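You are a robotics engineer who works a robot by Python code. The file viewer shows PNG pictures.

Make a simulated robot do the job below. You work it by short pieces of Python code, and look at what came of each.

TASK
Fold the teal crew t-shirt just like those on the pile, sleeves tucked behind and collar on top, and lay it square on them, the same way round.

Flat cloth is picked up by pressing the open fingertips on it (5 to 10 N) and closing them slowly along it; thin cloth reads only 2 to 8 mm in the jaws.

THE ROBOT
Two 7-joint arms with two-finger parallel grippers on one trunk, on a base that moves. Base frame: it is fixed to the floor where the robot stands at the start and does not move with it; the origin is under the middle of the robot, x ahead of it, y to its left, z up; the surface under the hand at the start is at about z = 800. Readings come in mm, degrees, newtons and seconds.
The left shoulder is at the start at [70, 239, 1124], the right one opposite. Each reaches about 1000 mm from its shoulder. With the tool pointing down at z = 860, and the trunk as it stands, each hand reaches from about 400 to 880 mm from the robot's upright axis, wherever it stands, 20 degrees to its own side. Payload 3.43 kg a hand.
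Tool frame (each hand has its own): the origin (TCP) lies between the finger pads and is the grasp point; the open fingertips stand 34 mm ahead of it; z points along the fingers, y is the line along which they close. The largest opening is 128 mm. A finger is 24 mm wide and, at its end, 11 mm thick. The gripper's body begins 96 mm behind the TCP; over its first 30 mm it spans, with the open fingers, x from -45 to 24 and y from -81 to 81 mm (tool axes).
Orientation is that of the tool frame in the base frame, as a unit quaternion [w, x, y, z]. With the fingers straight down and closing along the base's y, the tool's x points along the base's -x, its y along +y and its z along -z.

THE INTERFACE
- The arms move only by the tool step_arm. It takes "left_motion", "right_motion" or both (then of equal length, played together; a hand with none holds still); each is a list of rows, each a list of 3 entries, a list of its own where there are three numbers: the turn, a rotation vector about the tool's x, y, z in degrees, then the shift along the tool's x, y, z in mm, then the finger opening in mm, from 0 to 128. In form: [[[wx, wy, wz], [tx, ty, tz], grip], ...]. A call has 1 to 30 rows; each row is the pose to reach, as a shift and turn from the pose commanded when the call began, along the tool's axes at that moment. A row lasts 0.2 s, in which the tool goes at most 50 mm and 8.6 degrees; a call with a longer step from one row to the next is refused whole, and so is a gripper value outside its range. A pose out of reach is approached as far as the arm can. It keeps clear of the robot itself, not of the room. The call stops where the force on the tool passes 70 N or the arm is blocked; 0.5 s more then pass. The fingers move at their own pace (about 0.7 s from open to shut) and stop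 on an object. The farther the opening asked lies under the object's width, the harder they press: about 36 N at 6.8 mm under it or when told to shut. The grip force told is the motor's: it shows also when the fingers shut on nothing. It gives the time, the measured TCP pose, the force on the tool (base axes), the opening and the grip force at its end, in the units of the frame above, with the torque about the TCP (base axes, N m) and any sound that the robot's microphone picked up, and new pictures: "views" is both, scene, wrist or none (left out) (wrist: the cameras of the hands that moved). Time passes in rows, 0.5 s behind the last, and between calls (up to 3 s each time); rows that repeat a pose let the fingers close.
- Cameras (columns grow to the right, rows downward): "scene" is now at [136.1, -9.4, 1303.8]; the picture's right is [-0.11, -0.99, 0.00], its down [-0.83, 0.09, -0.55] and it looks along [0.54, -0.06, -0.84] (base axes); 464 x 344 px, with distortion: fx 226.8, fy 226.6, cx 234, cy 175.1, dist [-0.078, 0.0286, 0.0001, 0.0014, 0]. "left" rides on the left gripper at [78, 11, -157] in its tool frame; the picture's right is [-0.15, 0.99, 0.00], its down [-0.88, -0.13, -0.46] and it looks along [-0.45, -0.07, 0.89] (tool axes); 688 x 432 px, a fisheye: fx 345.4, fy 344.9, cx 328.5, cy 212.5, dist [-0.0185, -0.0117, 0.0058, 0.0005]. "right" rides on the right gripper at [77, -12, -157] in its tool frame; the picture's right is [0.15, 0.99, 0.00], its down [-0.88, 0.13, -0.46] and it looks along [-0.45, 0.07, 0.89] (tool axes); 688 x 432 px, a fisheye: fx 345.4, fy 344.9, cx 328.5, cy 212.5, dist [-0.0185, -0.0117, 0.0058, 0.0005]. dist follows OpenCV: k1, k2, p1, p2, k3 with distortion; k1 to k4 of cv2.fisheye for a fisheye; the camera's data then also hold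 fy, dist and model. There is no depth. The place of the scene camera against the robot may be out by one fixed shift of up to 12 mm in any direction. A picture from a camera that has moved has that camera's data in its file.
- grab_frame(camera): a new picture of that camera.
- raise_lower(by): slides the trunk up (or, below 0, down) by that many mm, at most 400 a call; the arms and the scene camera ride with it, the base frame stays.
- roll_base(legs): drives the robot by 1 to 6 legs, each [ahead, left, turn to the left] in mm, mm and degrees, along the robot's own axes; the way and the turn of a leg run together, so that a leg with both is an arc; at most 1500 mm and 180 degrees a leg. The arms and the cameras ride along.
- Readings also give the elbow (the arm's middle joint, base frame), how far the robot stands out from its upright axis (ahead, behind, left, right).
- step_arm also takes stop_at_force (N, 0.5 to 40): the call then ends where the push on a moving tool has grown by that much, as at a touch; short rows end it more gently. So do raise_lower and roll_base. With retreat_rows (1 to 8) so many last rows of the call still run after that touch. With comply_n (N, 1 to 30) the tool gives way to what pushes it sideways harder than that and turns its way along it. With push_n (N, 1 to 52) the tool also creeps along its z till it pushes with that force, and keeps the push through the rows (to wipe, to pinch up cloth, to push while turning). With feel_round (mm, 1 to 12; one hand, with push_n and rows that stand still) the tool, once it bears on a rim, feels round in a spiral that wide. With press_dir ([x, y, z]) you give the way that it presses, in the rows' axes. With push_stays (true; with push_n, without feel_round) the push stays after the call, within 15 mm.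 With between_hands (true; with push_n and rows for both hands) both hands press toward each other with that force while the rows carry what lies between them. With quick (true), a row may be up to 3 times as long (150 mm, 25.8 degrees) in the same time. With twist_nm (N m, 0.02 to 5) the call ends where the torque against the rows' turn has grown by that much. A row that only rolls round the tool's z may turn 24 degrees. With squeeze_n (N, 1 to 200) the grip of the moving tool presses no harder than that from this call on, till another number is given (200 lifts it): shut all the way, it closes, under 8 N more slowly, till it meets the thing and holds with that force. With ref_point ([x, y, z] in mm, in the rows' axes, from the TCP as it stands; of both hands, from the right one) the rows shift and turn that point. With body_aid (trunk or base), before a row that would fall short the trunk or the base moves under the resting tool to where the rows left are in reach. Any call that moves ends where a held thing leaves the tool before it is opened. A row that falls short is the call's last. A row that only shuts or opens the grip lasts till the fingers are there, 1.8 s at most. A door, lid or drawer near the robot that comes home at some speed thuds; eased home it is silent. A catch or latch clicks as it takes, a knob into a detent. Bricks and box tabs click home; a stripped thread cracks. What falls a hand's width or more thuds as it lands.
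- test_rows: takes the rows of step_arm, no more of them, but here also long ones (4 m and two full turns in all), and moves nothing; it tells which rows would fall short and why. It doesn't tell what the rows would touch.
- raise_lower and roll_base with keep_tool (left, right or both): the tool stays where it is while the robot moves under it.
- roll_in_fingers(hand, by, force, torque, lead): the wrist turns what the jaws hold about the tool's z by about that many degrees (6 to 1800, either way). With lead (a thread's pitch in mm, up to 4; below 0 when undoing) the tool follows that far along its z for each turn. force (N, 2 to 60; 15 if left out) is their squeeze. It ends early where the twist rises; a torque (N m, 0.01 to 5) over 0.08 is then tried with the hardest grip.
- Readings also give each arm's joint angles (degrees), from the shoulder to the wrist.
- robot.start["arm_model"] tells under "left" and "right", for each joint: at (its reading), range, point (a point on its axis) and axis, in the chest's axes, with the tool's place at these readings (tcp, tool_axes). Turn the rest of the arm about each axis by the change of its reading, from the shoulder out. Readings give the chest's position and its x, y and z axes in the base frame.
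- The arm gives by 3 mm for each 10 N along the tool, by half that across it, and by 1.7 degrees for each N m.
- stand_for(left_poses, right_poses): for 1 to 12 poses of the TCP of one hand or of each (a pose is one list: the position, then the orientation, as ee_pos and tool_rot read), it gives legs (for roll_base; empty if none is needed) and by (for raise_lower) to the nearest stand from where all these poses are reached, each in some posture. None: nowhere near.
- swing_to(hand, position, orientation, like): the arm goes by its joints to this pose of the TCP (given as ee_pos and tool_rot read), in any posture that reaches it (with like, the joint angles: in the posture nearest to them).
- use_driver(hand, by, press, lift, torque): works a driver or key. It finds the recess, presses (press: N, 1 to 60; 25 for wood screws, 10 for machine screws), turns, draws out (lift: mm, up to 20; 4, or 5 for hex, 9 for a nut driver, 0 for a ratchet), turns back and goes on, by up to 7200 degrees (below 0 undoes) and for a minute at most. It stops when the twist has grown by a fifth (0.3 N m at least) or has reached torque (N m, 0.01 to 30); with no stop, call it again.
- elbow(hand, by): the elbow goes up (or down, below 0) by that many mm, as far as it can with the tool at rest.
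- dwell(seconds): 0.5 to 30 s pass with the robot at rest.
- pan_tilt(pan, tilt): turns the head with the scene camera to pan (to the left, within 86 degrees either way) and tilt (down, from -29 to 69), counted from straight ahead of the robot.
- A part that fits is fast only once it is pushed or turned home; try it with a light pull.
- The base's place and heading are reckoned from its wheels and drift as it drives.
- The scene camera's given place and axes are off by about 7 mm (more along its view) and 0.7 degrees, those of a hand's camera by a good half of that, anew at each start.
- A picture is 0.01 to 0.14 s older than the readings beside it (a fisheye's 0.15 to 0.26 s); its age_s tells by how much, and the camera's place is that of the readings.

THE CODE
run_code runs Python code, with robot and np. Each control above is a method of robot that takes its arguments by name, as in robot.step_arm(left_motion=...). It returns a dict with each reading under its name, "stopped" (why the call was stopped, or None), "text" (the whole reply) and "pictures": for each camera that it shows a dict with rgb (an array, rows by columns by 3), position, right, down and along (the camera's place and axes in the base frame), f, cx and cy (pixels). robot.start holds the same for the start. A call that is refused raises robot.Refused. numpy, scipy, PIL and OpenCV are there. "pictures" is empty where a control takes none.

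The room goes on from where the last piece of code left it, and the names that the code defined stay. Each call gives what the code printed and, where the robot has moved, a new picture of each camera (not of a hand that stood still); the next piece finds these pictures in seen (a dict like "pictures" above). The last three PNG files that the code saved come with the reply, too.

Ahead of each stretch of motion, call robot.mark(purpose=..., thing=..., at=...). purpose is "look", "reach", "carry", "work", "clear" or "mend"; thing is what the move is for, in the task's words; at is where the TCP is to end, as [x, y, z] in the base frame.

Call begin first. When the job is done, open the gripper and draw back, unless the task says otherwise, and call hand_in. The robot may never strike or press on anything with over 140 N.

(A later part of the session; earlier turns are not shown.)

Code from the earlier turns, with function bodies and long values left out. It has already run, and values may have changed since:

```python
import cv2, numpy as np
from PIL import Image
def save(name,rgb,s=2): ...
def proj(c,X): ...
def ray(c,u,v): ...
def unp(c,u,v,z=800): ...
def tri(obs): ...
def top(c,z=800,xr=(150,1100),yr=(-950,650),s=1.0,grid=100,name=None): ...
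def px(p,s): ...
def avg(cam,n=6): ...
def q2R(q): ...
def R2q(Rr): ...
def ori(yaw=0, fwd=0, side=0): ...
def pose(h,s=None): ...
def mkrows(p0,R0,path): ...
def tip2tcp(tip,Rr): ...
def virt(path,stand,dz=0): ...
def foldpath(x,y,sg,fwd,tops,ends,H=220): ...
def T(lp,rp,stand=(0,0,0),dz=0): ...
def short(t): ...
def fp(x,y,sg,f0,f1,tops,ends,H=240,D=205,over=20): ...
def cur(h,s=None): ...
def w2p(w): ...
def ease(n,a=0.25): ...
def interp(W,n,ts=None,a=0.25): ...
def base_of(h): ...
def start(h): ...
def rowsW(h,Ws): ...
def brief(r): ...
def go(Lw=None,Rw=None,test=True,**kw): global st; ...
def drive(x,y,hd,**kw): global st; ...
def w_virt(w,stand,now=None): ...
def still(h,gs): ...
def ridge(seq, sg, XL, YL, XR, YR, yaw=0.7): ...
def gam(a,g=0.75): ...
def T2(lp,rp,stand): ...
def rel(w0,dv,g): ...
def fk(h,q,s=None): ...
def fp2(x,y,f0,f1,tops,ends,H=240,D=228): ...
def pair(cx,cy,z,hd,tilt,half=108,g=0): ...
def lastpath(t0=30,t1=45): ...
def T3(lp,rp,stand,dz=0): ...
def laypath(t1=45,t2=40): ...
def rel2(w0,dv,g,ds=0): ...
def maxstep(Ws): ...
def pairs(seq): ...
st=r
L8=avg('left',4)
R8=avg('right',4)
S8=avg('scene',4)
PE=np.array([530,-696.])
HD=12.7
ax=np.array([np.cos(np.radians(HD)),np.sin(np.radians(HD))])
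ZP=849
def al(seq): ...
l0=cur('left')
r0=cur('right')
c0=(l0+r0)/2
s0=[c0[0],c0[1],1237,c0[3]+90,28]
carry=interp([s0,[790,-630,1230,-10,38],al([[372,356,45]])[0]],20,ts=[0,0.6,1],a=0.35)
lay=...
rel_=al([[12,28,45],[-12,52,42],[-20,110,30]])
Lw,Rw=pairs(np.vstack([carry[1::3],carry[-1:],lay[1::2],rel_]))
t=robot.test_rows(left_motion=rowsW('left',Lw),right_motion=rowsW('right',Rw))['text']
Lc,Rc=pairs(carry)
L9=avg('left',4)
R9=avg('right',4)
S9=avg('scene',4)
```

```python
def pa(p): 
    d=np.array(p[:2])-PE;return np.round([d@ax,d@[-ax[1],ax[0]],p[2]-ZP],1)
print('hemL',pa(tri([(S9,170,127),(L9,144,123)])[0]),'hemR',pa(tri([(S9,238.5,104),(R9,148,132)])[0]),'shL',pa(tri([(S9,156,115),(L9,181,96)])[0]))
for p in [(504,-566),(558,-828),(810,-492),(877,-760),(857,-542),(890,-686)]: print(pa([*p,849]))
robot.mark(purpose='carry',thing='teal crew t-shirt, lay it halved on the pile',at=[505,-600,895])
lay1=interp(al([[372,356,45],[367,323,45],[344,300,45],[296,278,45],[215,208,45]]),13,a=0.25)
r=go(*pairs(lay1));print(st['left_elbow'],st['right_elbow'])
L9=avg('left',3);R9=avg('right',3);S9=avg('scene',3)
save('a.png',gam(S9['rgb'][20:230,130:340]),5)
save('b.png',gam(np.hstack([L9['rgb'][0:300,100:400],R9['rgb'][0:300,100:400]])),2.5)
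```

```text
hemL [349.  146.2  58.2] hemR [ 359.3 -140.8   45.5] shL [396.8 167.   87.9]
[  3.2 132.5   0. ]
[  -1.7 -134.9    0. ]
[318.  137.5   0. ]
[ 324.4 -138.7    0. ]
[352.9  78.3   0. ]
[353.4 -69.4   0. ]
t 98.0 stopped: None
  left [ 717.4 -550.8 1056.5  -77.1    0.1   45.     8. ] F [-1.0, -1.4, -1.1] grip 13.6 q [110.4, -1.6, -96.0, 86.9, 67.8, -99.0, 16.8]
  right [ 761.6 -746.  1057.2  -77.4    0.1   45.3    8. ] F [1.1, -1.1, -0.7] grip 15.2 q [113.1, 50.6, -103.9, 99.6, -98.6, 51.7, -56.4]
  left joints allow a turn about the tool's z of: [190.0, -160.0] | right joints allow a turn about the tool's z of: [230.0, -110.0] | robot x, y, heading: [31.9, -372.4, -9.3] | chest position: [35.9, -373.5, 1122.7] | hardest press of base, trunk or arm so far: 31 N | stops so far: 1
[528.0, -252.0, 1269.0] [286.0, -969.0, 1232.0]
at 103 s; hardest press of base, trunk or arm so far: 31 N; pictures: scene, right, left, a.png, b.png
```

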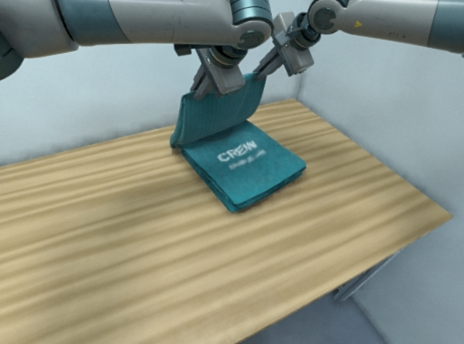

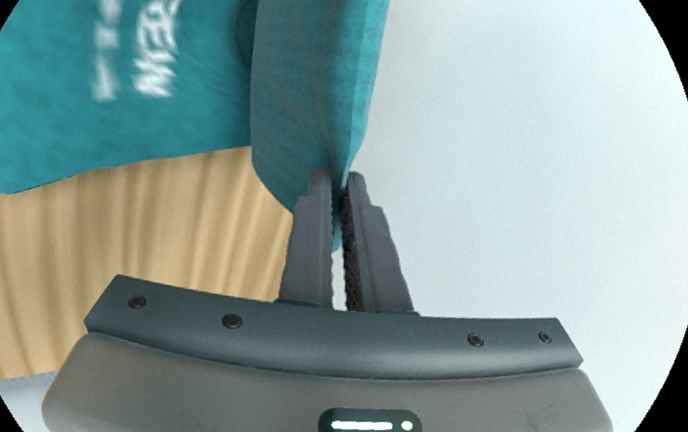

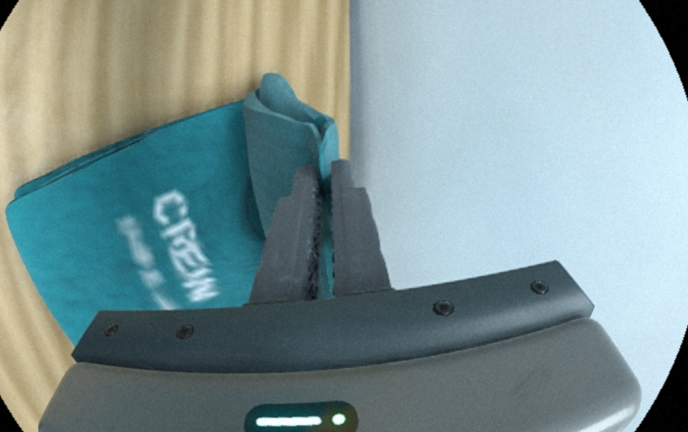

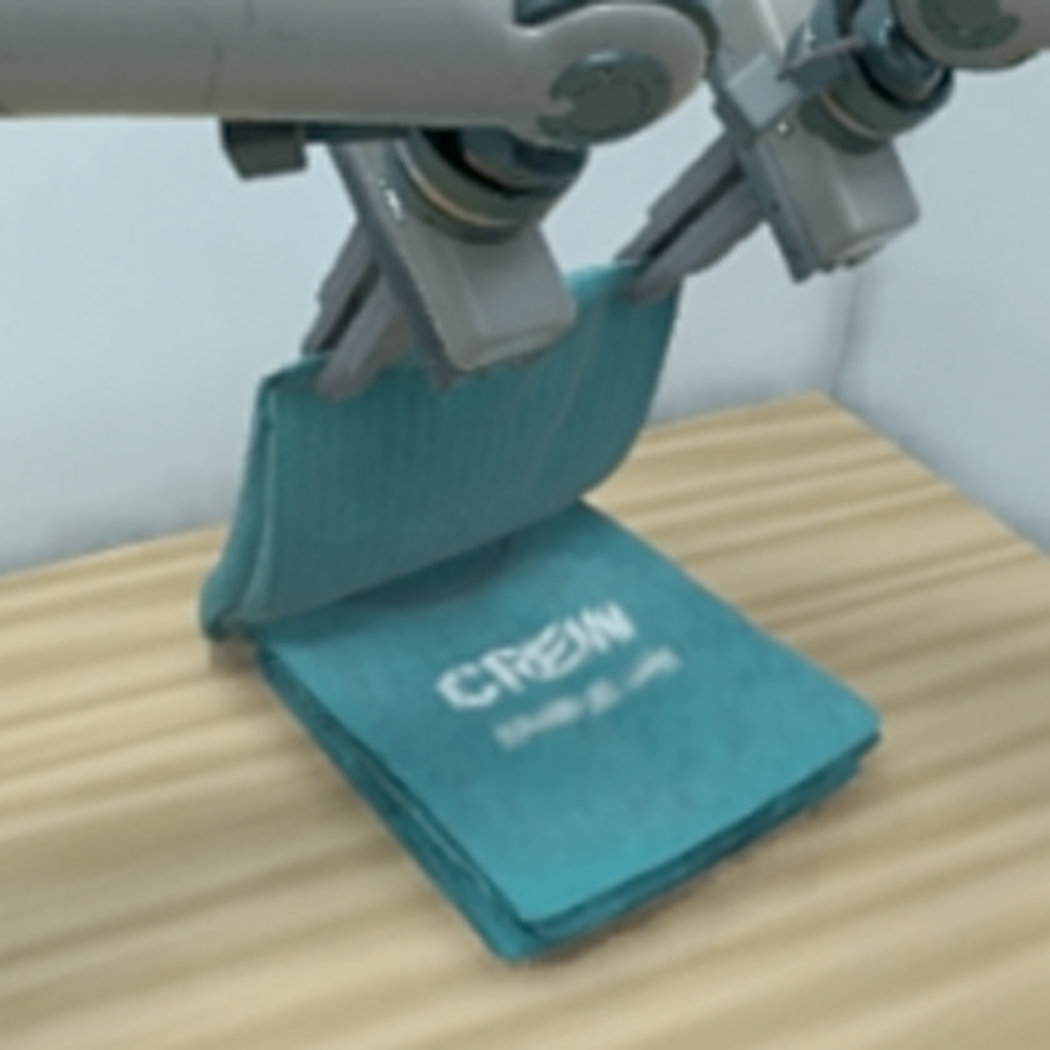

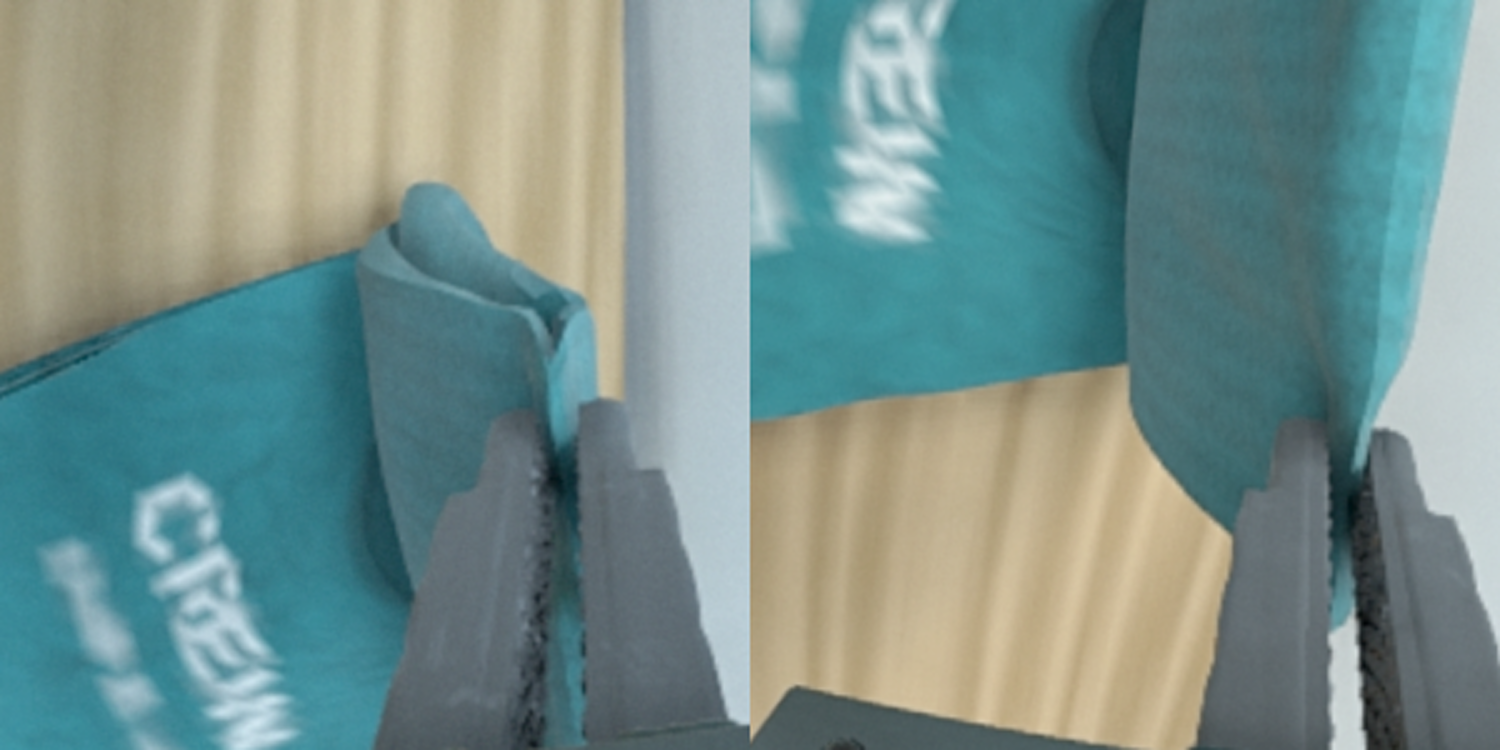

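```python
lay2=interp(al([[215,208,45],[110,118,45],[52,58,45],[21,24,45]]),13,a=0.3)
r=go(*pairs(lay2));print(st['left_elbow'],st['right_elbow'])
L9=avg('left',3);R9=avg('right',3);S9=avg('scene',3)
save('a.png',gam(S9['rgb'][80:260,150:340]),6)
Image.fromarray(np.hstack([top(c,z=865,xr=(450,1000),yr=(-900,-430),s=1.1,grid=50) for c in (S9,L9,R9)])).save('b.png')
```

```text
t 106.4 stopped: None
  left [ 528.8 -593.8  872.9  -77.1    0.1   45.2    8.3] F [0.6, -0.7, -0.2] grip 14.2 q [100.5, -17.4, -107.0, 103.3, 67.4, -104.1, 52.0]
  right [ 572.8 -789.1  873.   -77.3    0.2   44.9    8. ] F [1.3, -0.6, 0.9] grip 16.1 q [98.7, 75.9, -110.5, 130.8, -130.3, 45.0, -39.7]
  left joints allow a turn about the tool's z of: [130.0, -120.0] | right joints allow a turn about the tool's z of: [220.0, -140.0] | robot x, y, heading: [31.9, -372.4, -9.3] | chest position: [34.6, -374.0, 1123.0] | hardest press of base, trunk or arm so far: 31 N | stops so far: 1
[503.0, -363.0, 1187.0] [131.0, -1042.0, 1132.0]
at 108 s; hardest press of base, trunk or arm so far: 31 N; pictures: scene, right, left, a.png, b.png
```

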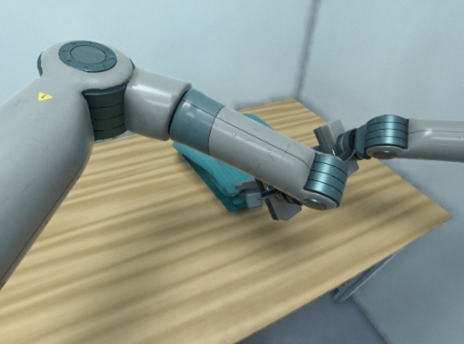

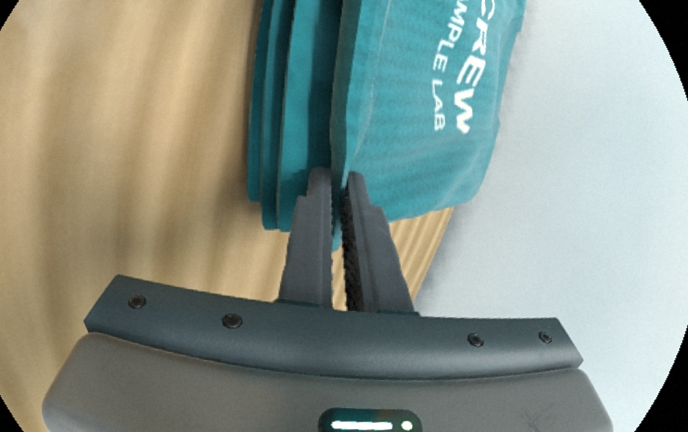

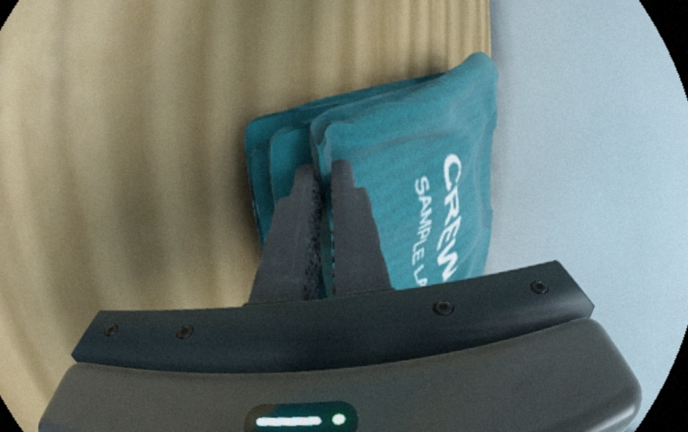

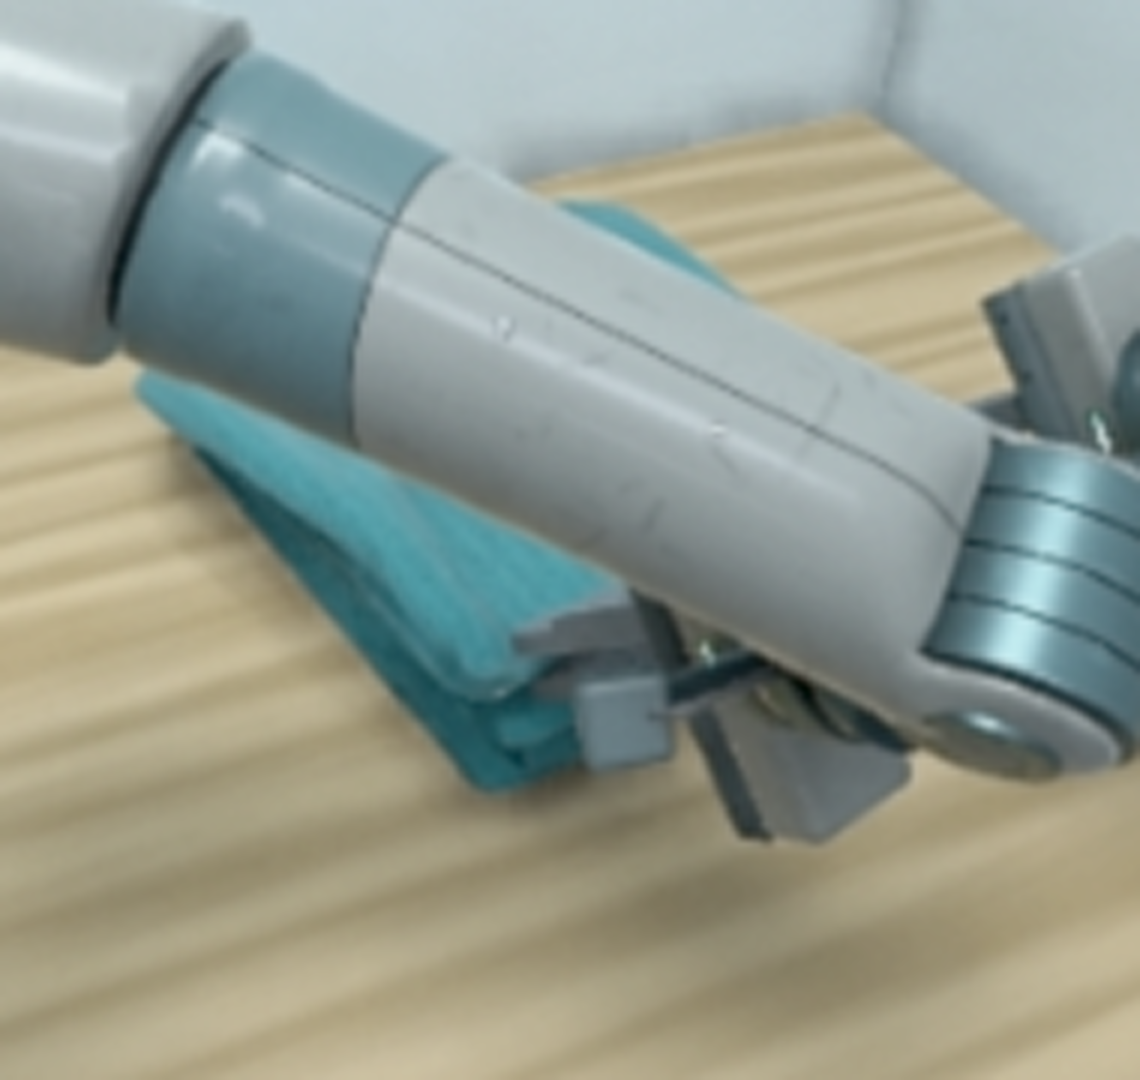

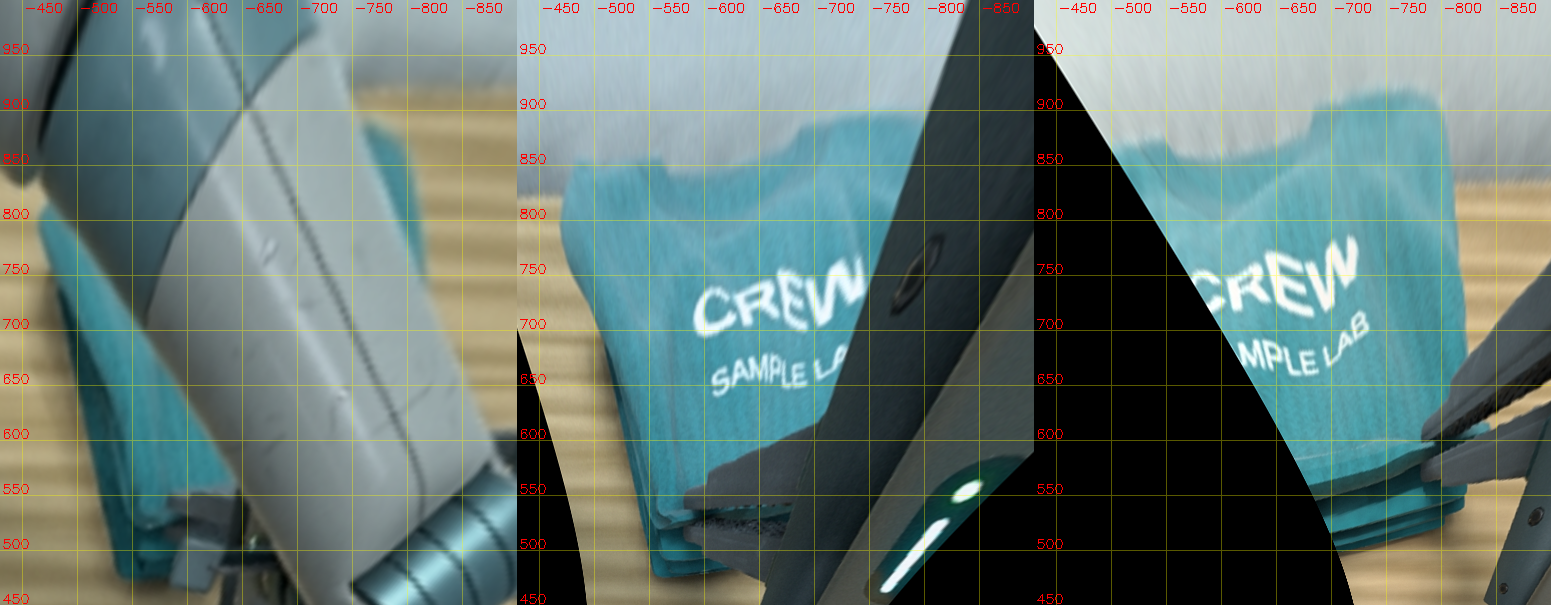

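```python
L9=avg('left',6);R9=avg('right',6);S9=avg('scene',6)
save('a.png',gam(L9['rgb'][30:310,230:520]),4)
save('b.png',gam(R9['rgb'][0:260,230:540]),4)
def trip(o):
    X,e=tri(o);return pa(X),e
print('shL',trip([(S9,173,144.5),(L9,478,53)]))
print('shR',trip([(S9,254,115),(R9,479,196)]))
print('C',trip([(L9,457,262),(R9,470,55)]))
print('near-left',trip([(S9,231,196),(L9,313,126)]))
```

```text
shL (array([328.2, 160. ,   2.1]), [array([-0.3,  0.5]), array([1. , 1.2])])
shR (array([ 272.1, -150.3,   39.6]), [array([ 0.7, -1. ]), array([-1.6, -3.4])])
C (array([118.9,  -4.9,  56.7]), [array([-6.6, -0.7]), array([8. , 2.6])])
near-left (array([ 17.6, 137.2,  21.2]), [array([ 0. , -0.1]), array([-0.4, -0.2])])
at 108 s; hardest press of base, trunk or arm so far: 31 N; pictures: a.png, b.png
```

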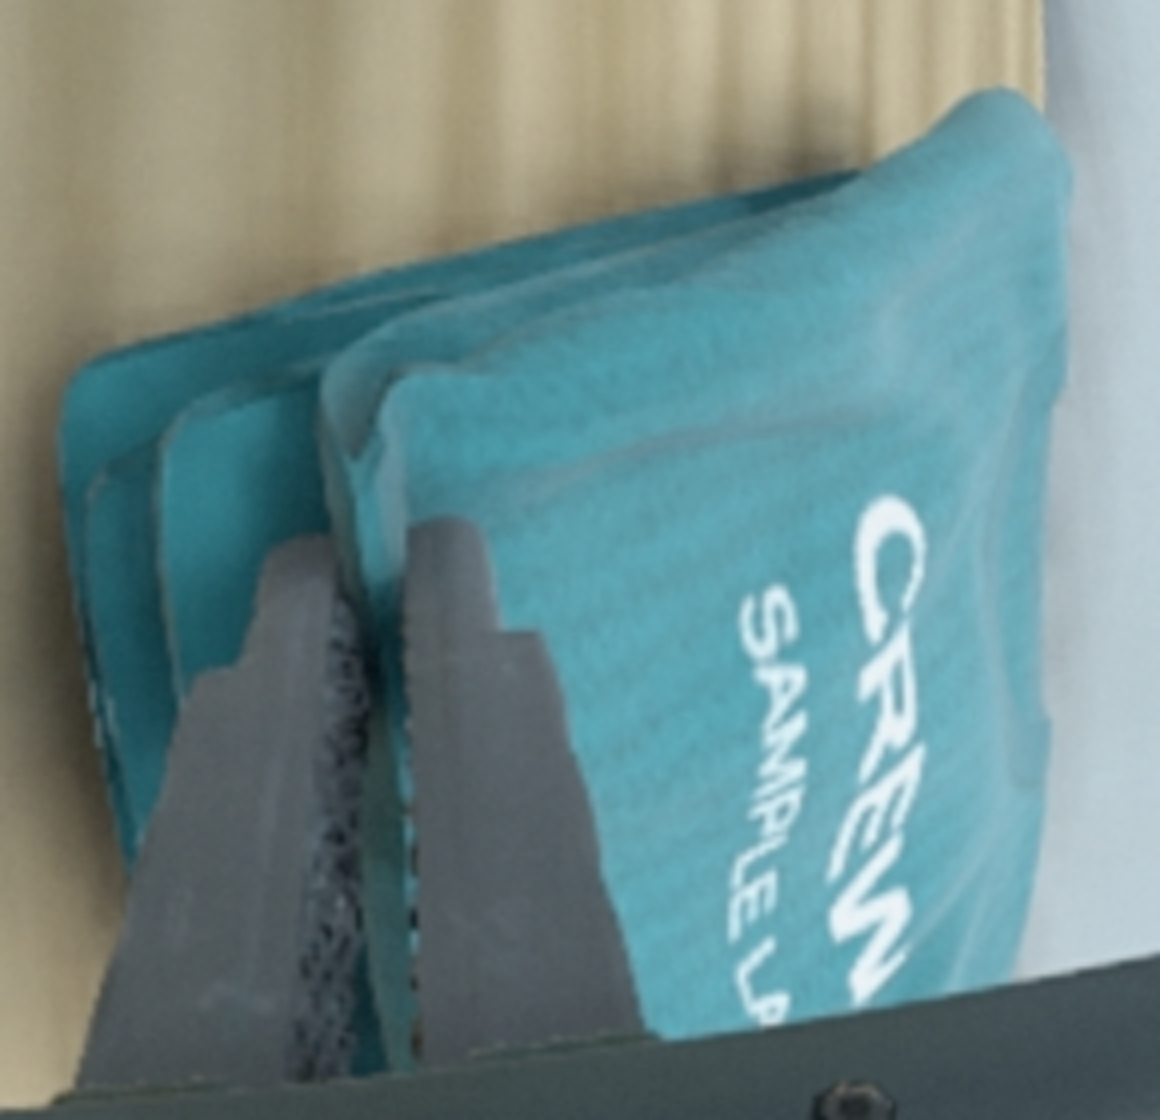

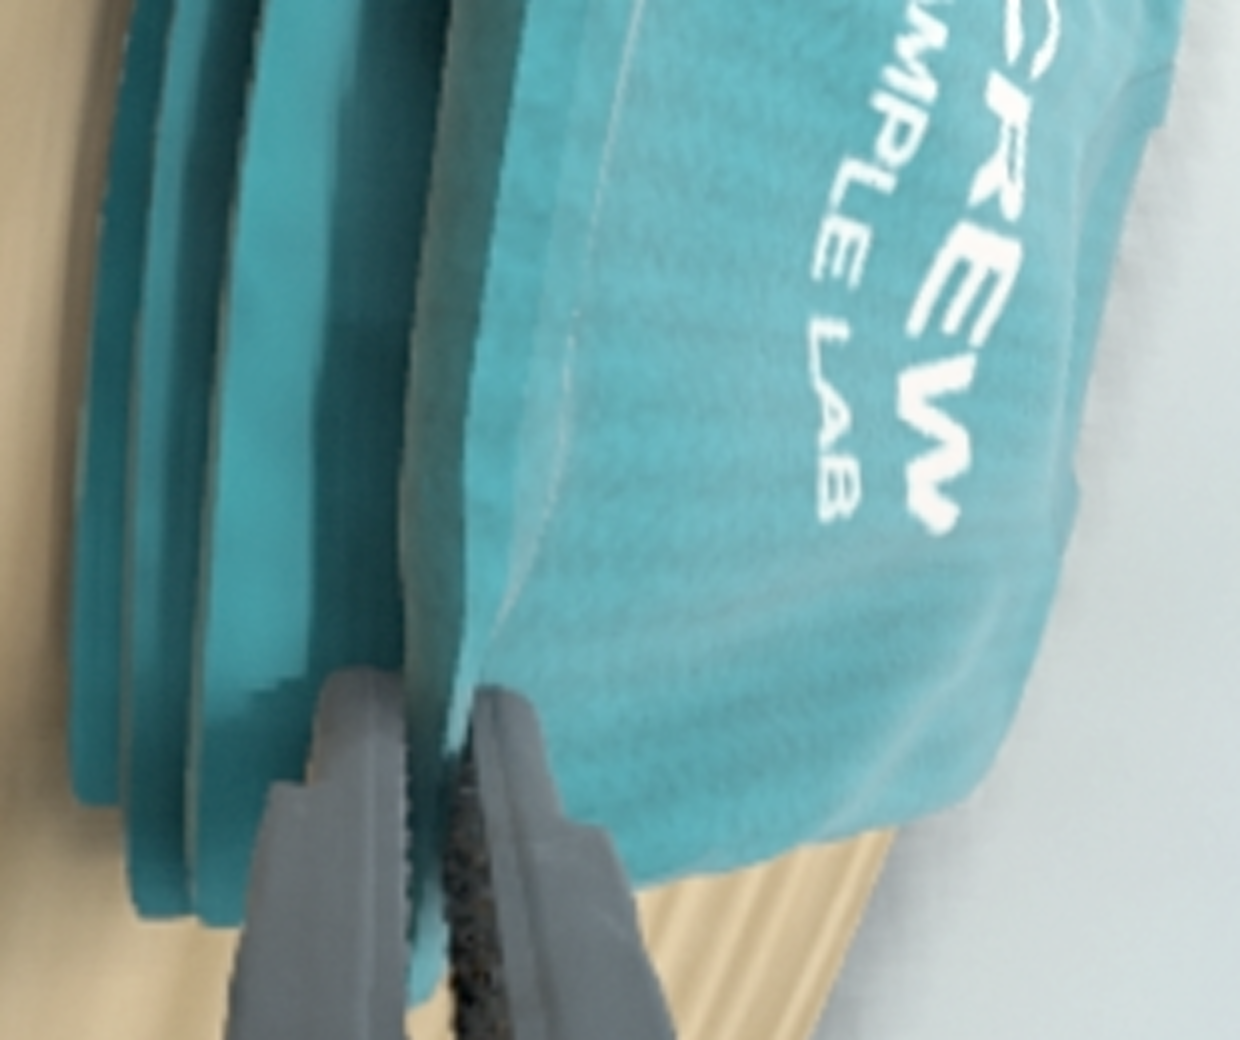

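```python
robot.mark(purpose='clear',thing='teal crew t-shirt on the pile',at=[590,-580,1075])
seq=np.vstack([al([[18,24,45],[14,26,45],[9,28,45]]),interp(al([[9,28,45],[-14,48,43],[-10,105,30],[85,195,8]]),14,a=0.25)])
Lw,Rw=pairs(seq)
g=np.r_[16,24,27,np.full(14,27)];Lw[:,6]=g;Rw[:,6]=g
r=go(Lw,Rw);print(st['left_elbow'],st['right_elbow'])
def ptop(c,h,s=1.6,ar=(-50,420),lr=(-210,210),name=None):
    A_=np.arange(ar[1],ar[0],-1/s);B_=np.arange(lr[1],lr[0],-1/s);Bm,Am=np.meshgrid(B_,A_)
    n=np.array([-ax[1],ax[0]]);XY=PE+Am[...,None]*ax+Bm[...,None]*n
    uv=proj(c,np.dstack([XY,np.full_like(Am,ZP+h)])).astype(np.float32)
    im=cv2.remap(c['rgb'],uv[...,0],uv[...,1],cv2.INTER_CUBIC).copy()
    f=lambda a,b:(int((lr[1]-b)*s),int((ar[1]-a)*s))
    pts=np.array([f(*p) for p in [(3,132),(318,137),(353,78),(333,0),(353,-69),(324,-139),(-2,-135)]]);cv2.polylines(im,[pts],True,(255,60,60),1)
    for b in range(-200,201,50): cv2.putText(im,str(b),(f(0,b)[0]-10,12),0,0.4,(255,0,0),1);cv2.line(im,(f(0,b)[0],14),(f(0,b)[0],24),(255,0,0),1)
    for a in range(0,401,50): cv2.putText(im,str(a),(2,f(a,0)[1]),0,0.4,(255,0,0),1)
    return im
if r:
    La=avg('left',5);Ra=avg('right',5);Sa=avg('scene',5)
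    Image.fromarray(np.hstack([ptop(c,16) for c in (La,Ra)])).save('a.png')
    save('b.png',gam(Sa['rgb'][90:230,155:325]),7)
```

```text
t 111.6 stopped: None
  left [ 590.8 -579.5 1043.8  -77.4   -0.     7.9   27.2] F [-0.8, -0.8, 0.1] grip 0.1 q [108.3, -1.4, -84.9, 79.8, 99.4, -99.4, 13.7]
  right [ 634.6 -774.8 1043.6  -77.1    0.1    8.1   26.9] F [0.1, -0.2, -0.3] grip 0.0 q [118.5, 45.8, -104.7, 91.2, -73.7, 88.2, -68.1]
  left joints allow a turn about the tool's z of: [180.0, -160.0] | right joints allow a turn about the tool's z of: [250.0, -100.0] | robot x, y, heading: [31.9, -372.4, -9.3] | chest position: [35.8, -373.2, 1122.8] | hardest press of base, trunk or arm so far: 31 N | stops so far: 1
[531.0, -251.0, 1260.0] [300.0, -945.0, 1269.0]
at 112 s; hardest press of base, trunk or arm so far: 31 N; pictures: scene, right, left, a.png, b.png
```

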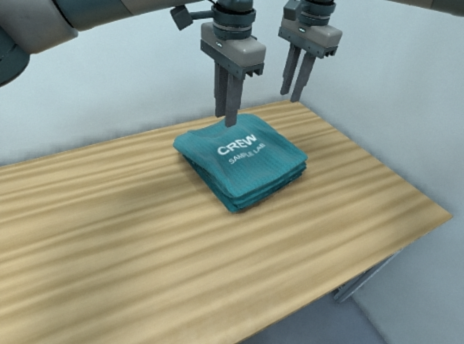

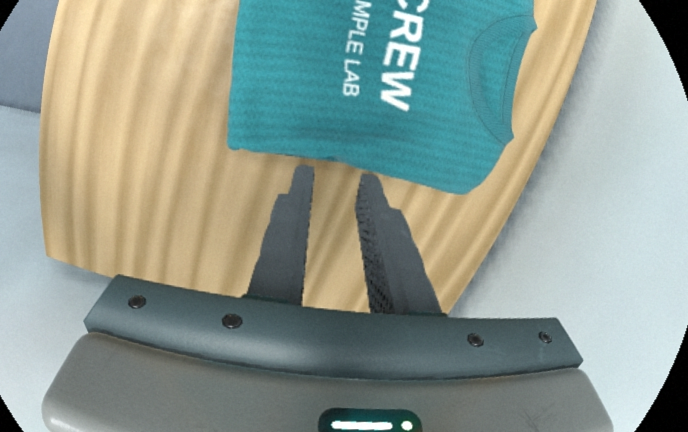

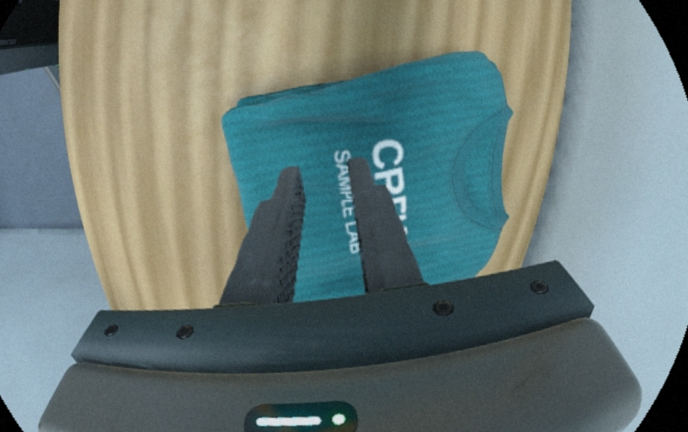

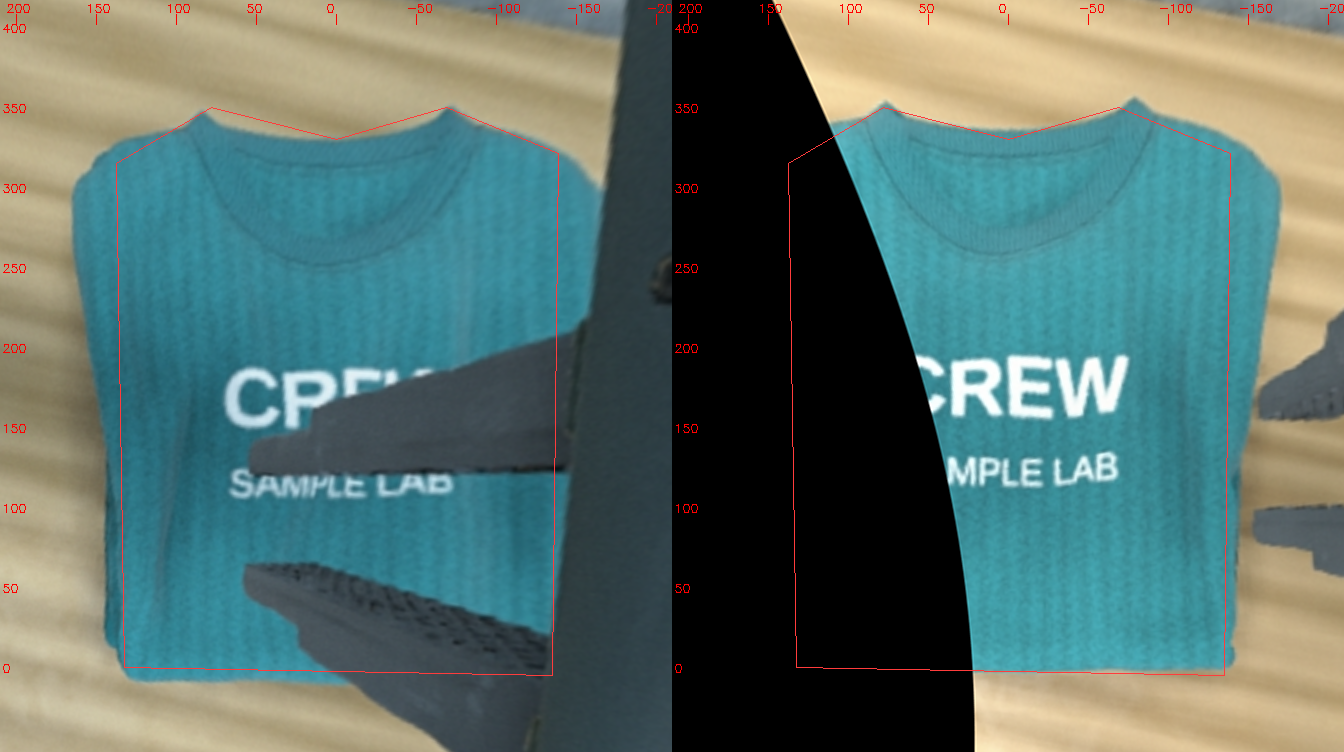

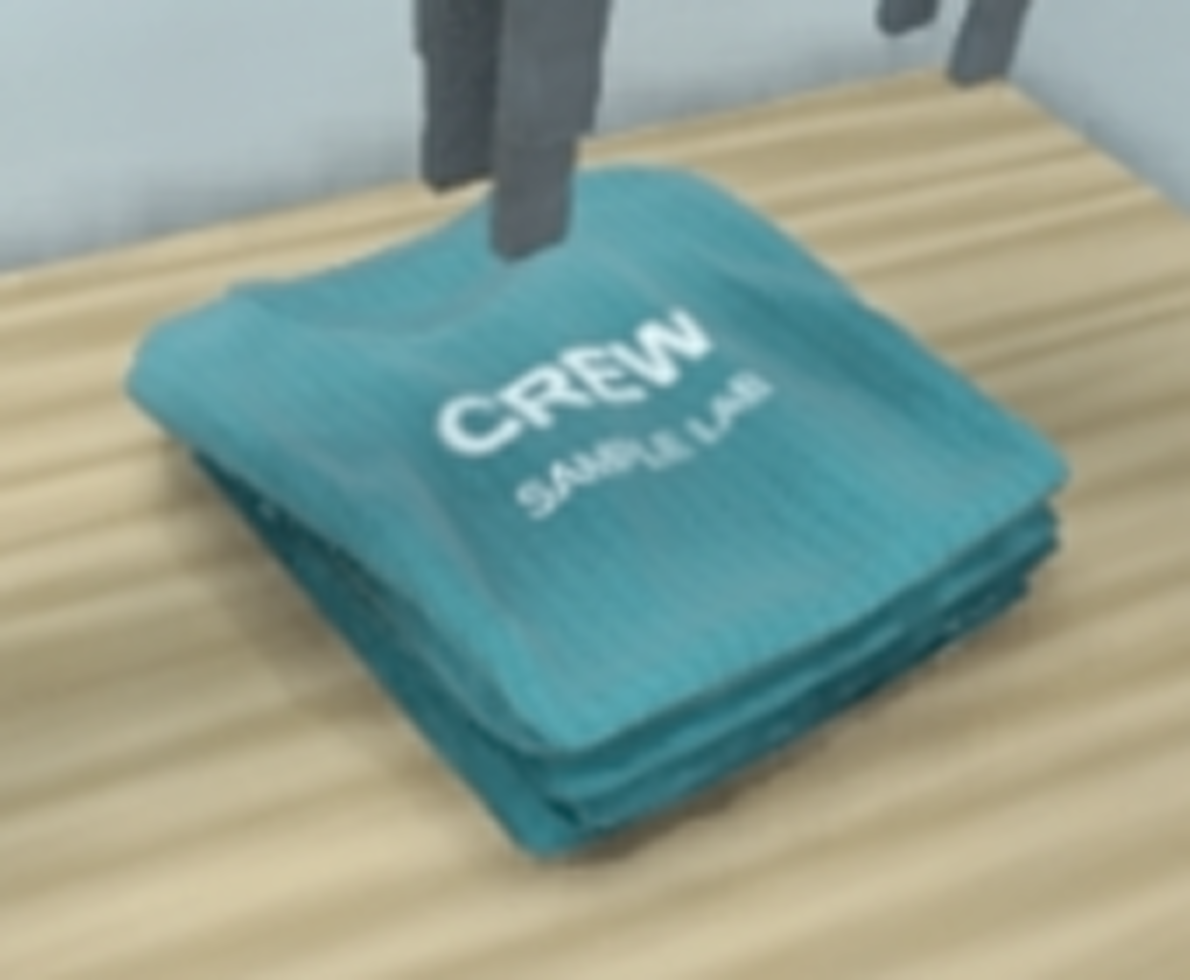

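```python
La=avg('left',12);Ra=avg('right',12);Sa=avg('scene',12)
from scipy.ndimage import gaussian_filter, uniform_filter
def warp(c,h,s=1.0,ar=(-20,370),lr=(-190,190),off=(0,0)):
    A_=np.arange(ar[1],ar[0],-1/s);B_=np.arange(lr[1],lr[0],-1/s);Bm,Am=np.meshgrid(B_,A_)
    n=np.array([-ax[1],ax[0]]);XY=PE+(Am[...,None]+off[0])*ax+(Bm[...,None]+off[1])*n
    uv=proj(c,np.dstack([XY,np.full_like(Am,ZP+h)])).astype(np.float32)
    return cv2.remap(c['rgb'],uv[...,0],uv[...,1],cv2.INTER_CUBIC)
for n,o in {'tipL':[(La,513,111),(Ra,537,29)],'tipR':[(La,509,216),(Ra,514,141),],'tipL_s':[(La,513,111),(Sa,189,130.5)],'shL':[(La,478,51),(Sa,173,145)],'nearL':[(La,223,120),(Sa,233,197)],'nearR':[(Ra,229,148),(Sa,307.5,157)]}.items(): print(n,trip(o))
save('a.png',gam(La['rgb'][30:310,200:540]),4)
save('b.png',gam(Ra['rgb'][0:220,210:560]),4)
save('c.png',gam(Sa['rgb'][100:220,160:320],0.6),8)
```

```text
tipL (array([369.8,  79.7,  -3.6]), [array([2.2, 0.5]), array([-2.1, -0.9])])
tipR (array([374.5, -86.5,  -4.2]), [array([2.3, 0.7]), array([-2.4, -1.2])])
tipL_s (array([348.2,  86. ,  19.2]), [array([-0.1,  0.3]), array([-0.1, -0. ])])
shL (array([295.4, 167.3,  24.9]), [array([ 1. , -1.8]), array([0.8, 0.1])])
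nearL (array([  3.1, 134.5,  33. ]), [array([ 1.1, -6.6]), array([ 2.6, -0.9])])
nearR (array([   5.5, -138.1,   22.6]), [array([-0.2,  0.2]), array([-0.1,  0. ])])
at 112 s; hardest press of base, trunk or arm so far: 31 N; pictures: a.png, b.png, c.png
```

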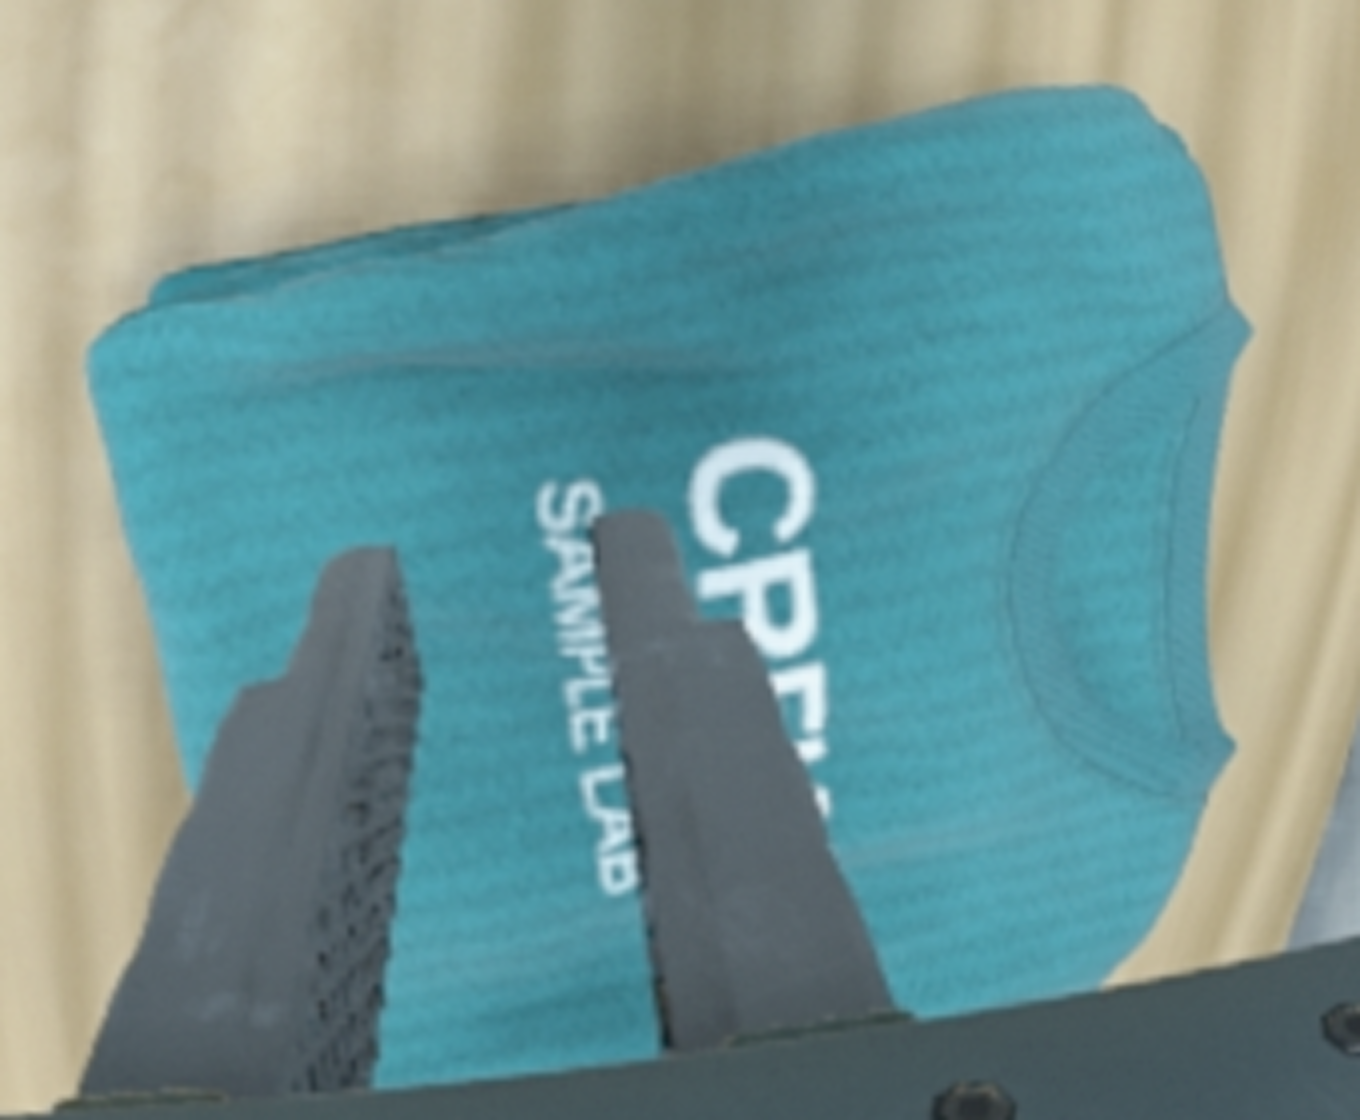

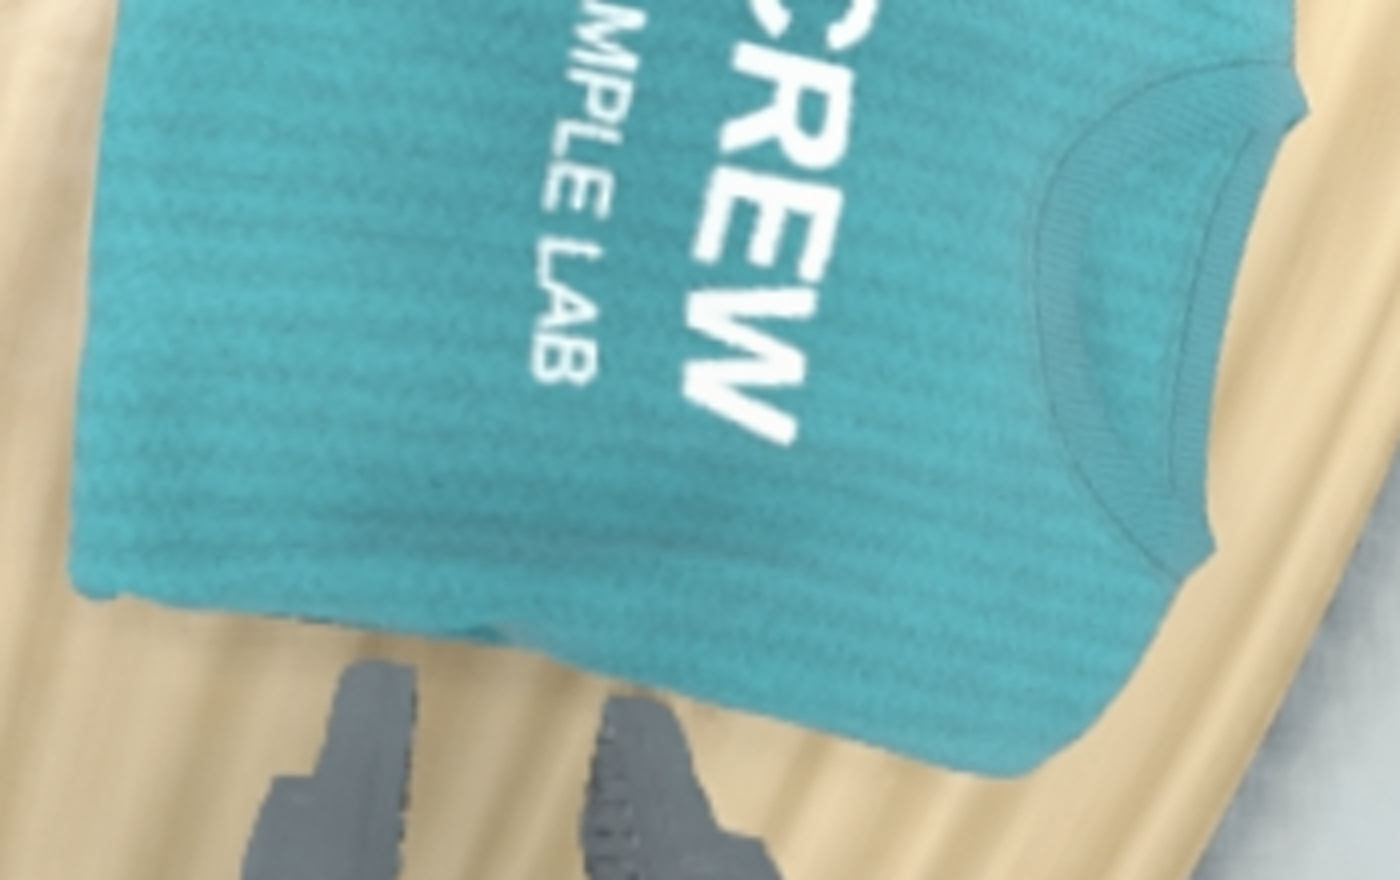

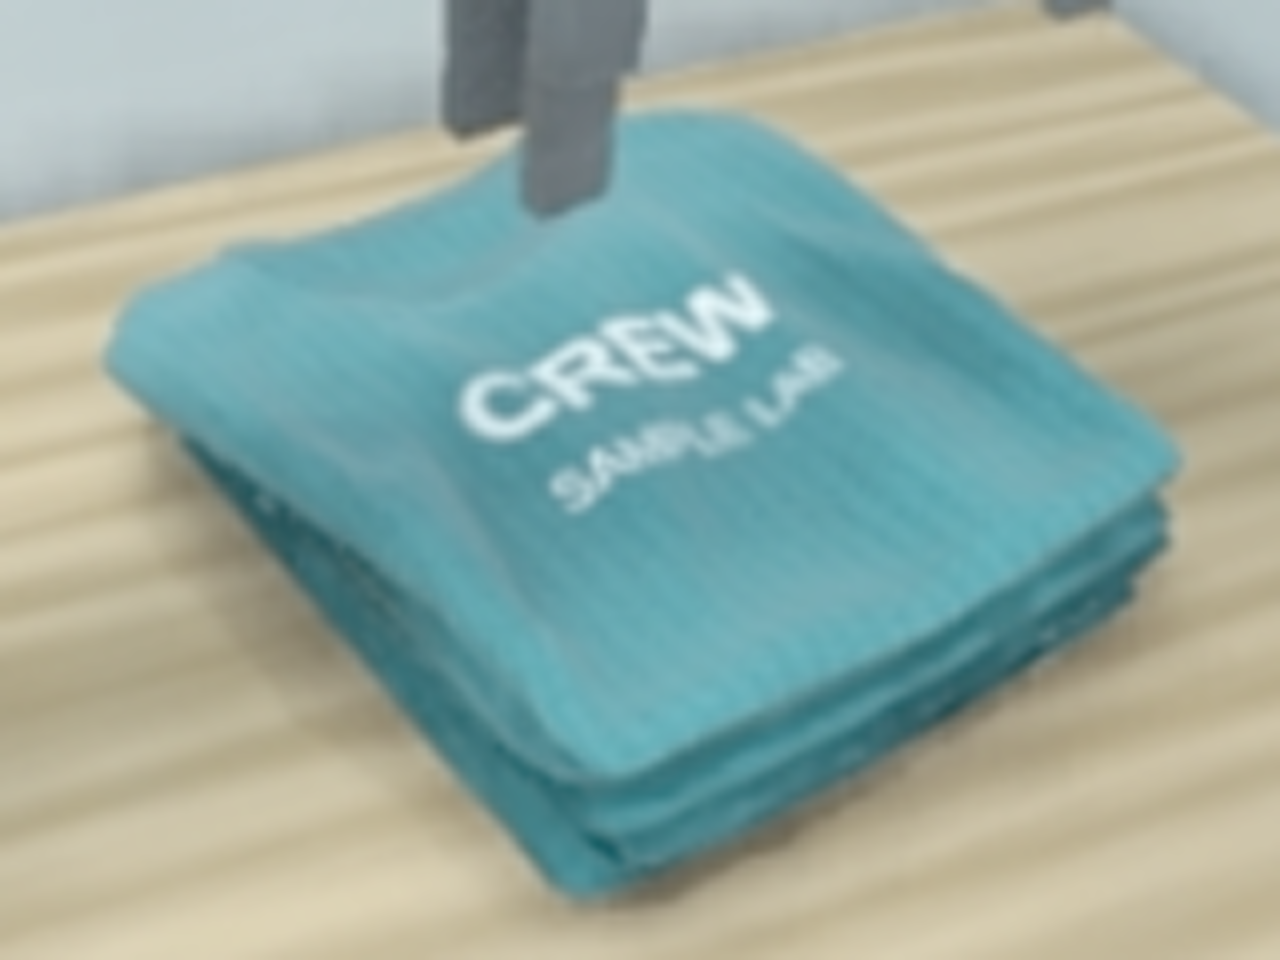

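```python
robot.mark(purpose='mend',thing='teal crew t-shirt, square the shoulders with the pile',at=[742,-450,890])
nv=np.array([-ax[1],ax[0]])
def sides(seq):
    Lw=[[*(PE+ax*a+nv*bl),ZP+h,HD-90,0,t,g] for a,bl,br,h,t,g in seq]
    Rw=[[*(PE+ax*a-nv*br),ZP+h,HD-90,0,t,g] for a,bl,br,h,t,g in seq]
    return np.array(Lw),np.array(Rw)
app=interp([[85,100,100,195,8,27],[225,185,187,110,18,27],[268,194,197,45,20,27],[270,192,195,9,20,27]],13)
psh=interp([[270,192,195,9,20,27],[270,158,160,0,20,27]],6)
Lw,Rw=sides(np.vstack([app,psh]))
t=robot.test_rows(left_motion=rowsW('left',Lw),right_motion=rowsW('right',Rw))['text'];print(t)
if t.startswith('every'):
    r=go(Lw[:13],Rw[:13]);print(st['left_elbow'],st['right_elbow'])
    Lb=avg('left',5);Rb=avg('right',5);Sb=avg('scene',5)
    Image.fromarray(np.hstack([ptop(c,18,lr=(-230,230)) for c in (Lb,Rb)])).save('a.png')
    save('b.png',gam(Sb['rgb'][90:230,145:325]),7)
```

```text
every row is in reach
t 115.2 stopped: None
  left [ 751.4 -449.8  857.5  -77.4    0.1   20.    27.2] F [-0.7, -0.7, 0.1] grip 0.0 q [94.8, 13.5, -98.7, 85.3, 74.9, -84.0, 5.2]
  right [ 836.9 -827.2  857.3  -77.1    0.2   20.1   26.9] F [0.3, -0.6, 0.6] grip 0.1 q [94.8, 32.1, -103.8, 52.9, -79.5, 63.2, -92.3]
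  left joints allow a turn about the tool's z of: [170.0, -190.0] | right joints allow a turn about the tool's z of: [270.0, -80.0] | robot x, y, heading: [31.9, -372.4, -9.3] | chest position: [36.8, -372.7, 1123.3] | hardest press of base, trunk or arm so far: 31 N | stops so far: 1
[567.0, -144.0, 1154.0] [406.0, -876.0, 1148.0]
at 115 s; hardest press of base, trunk or arm so far: 31 N; pictures: scene, right, left, a.png, b.png
```

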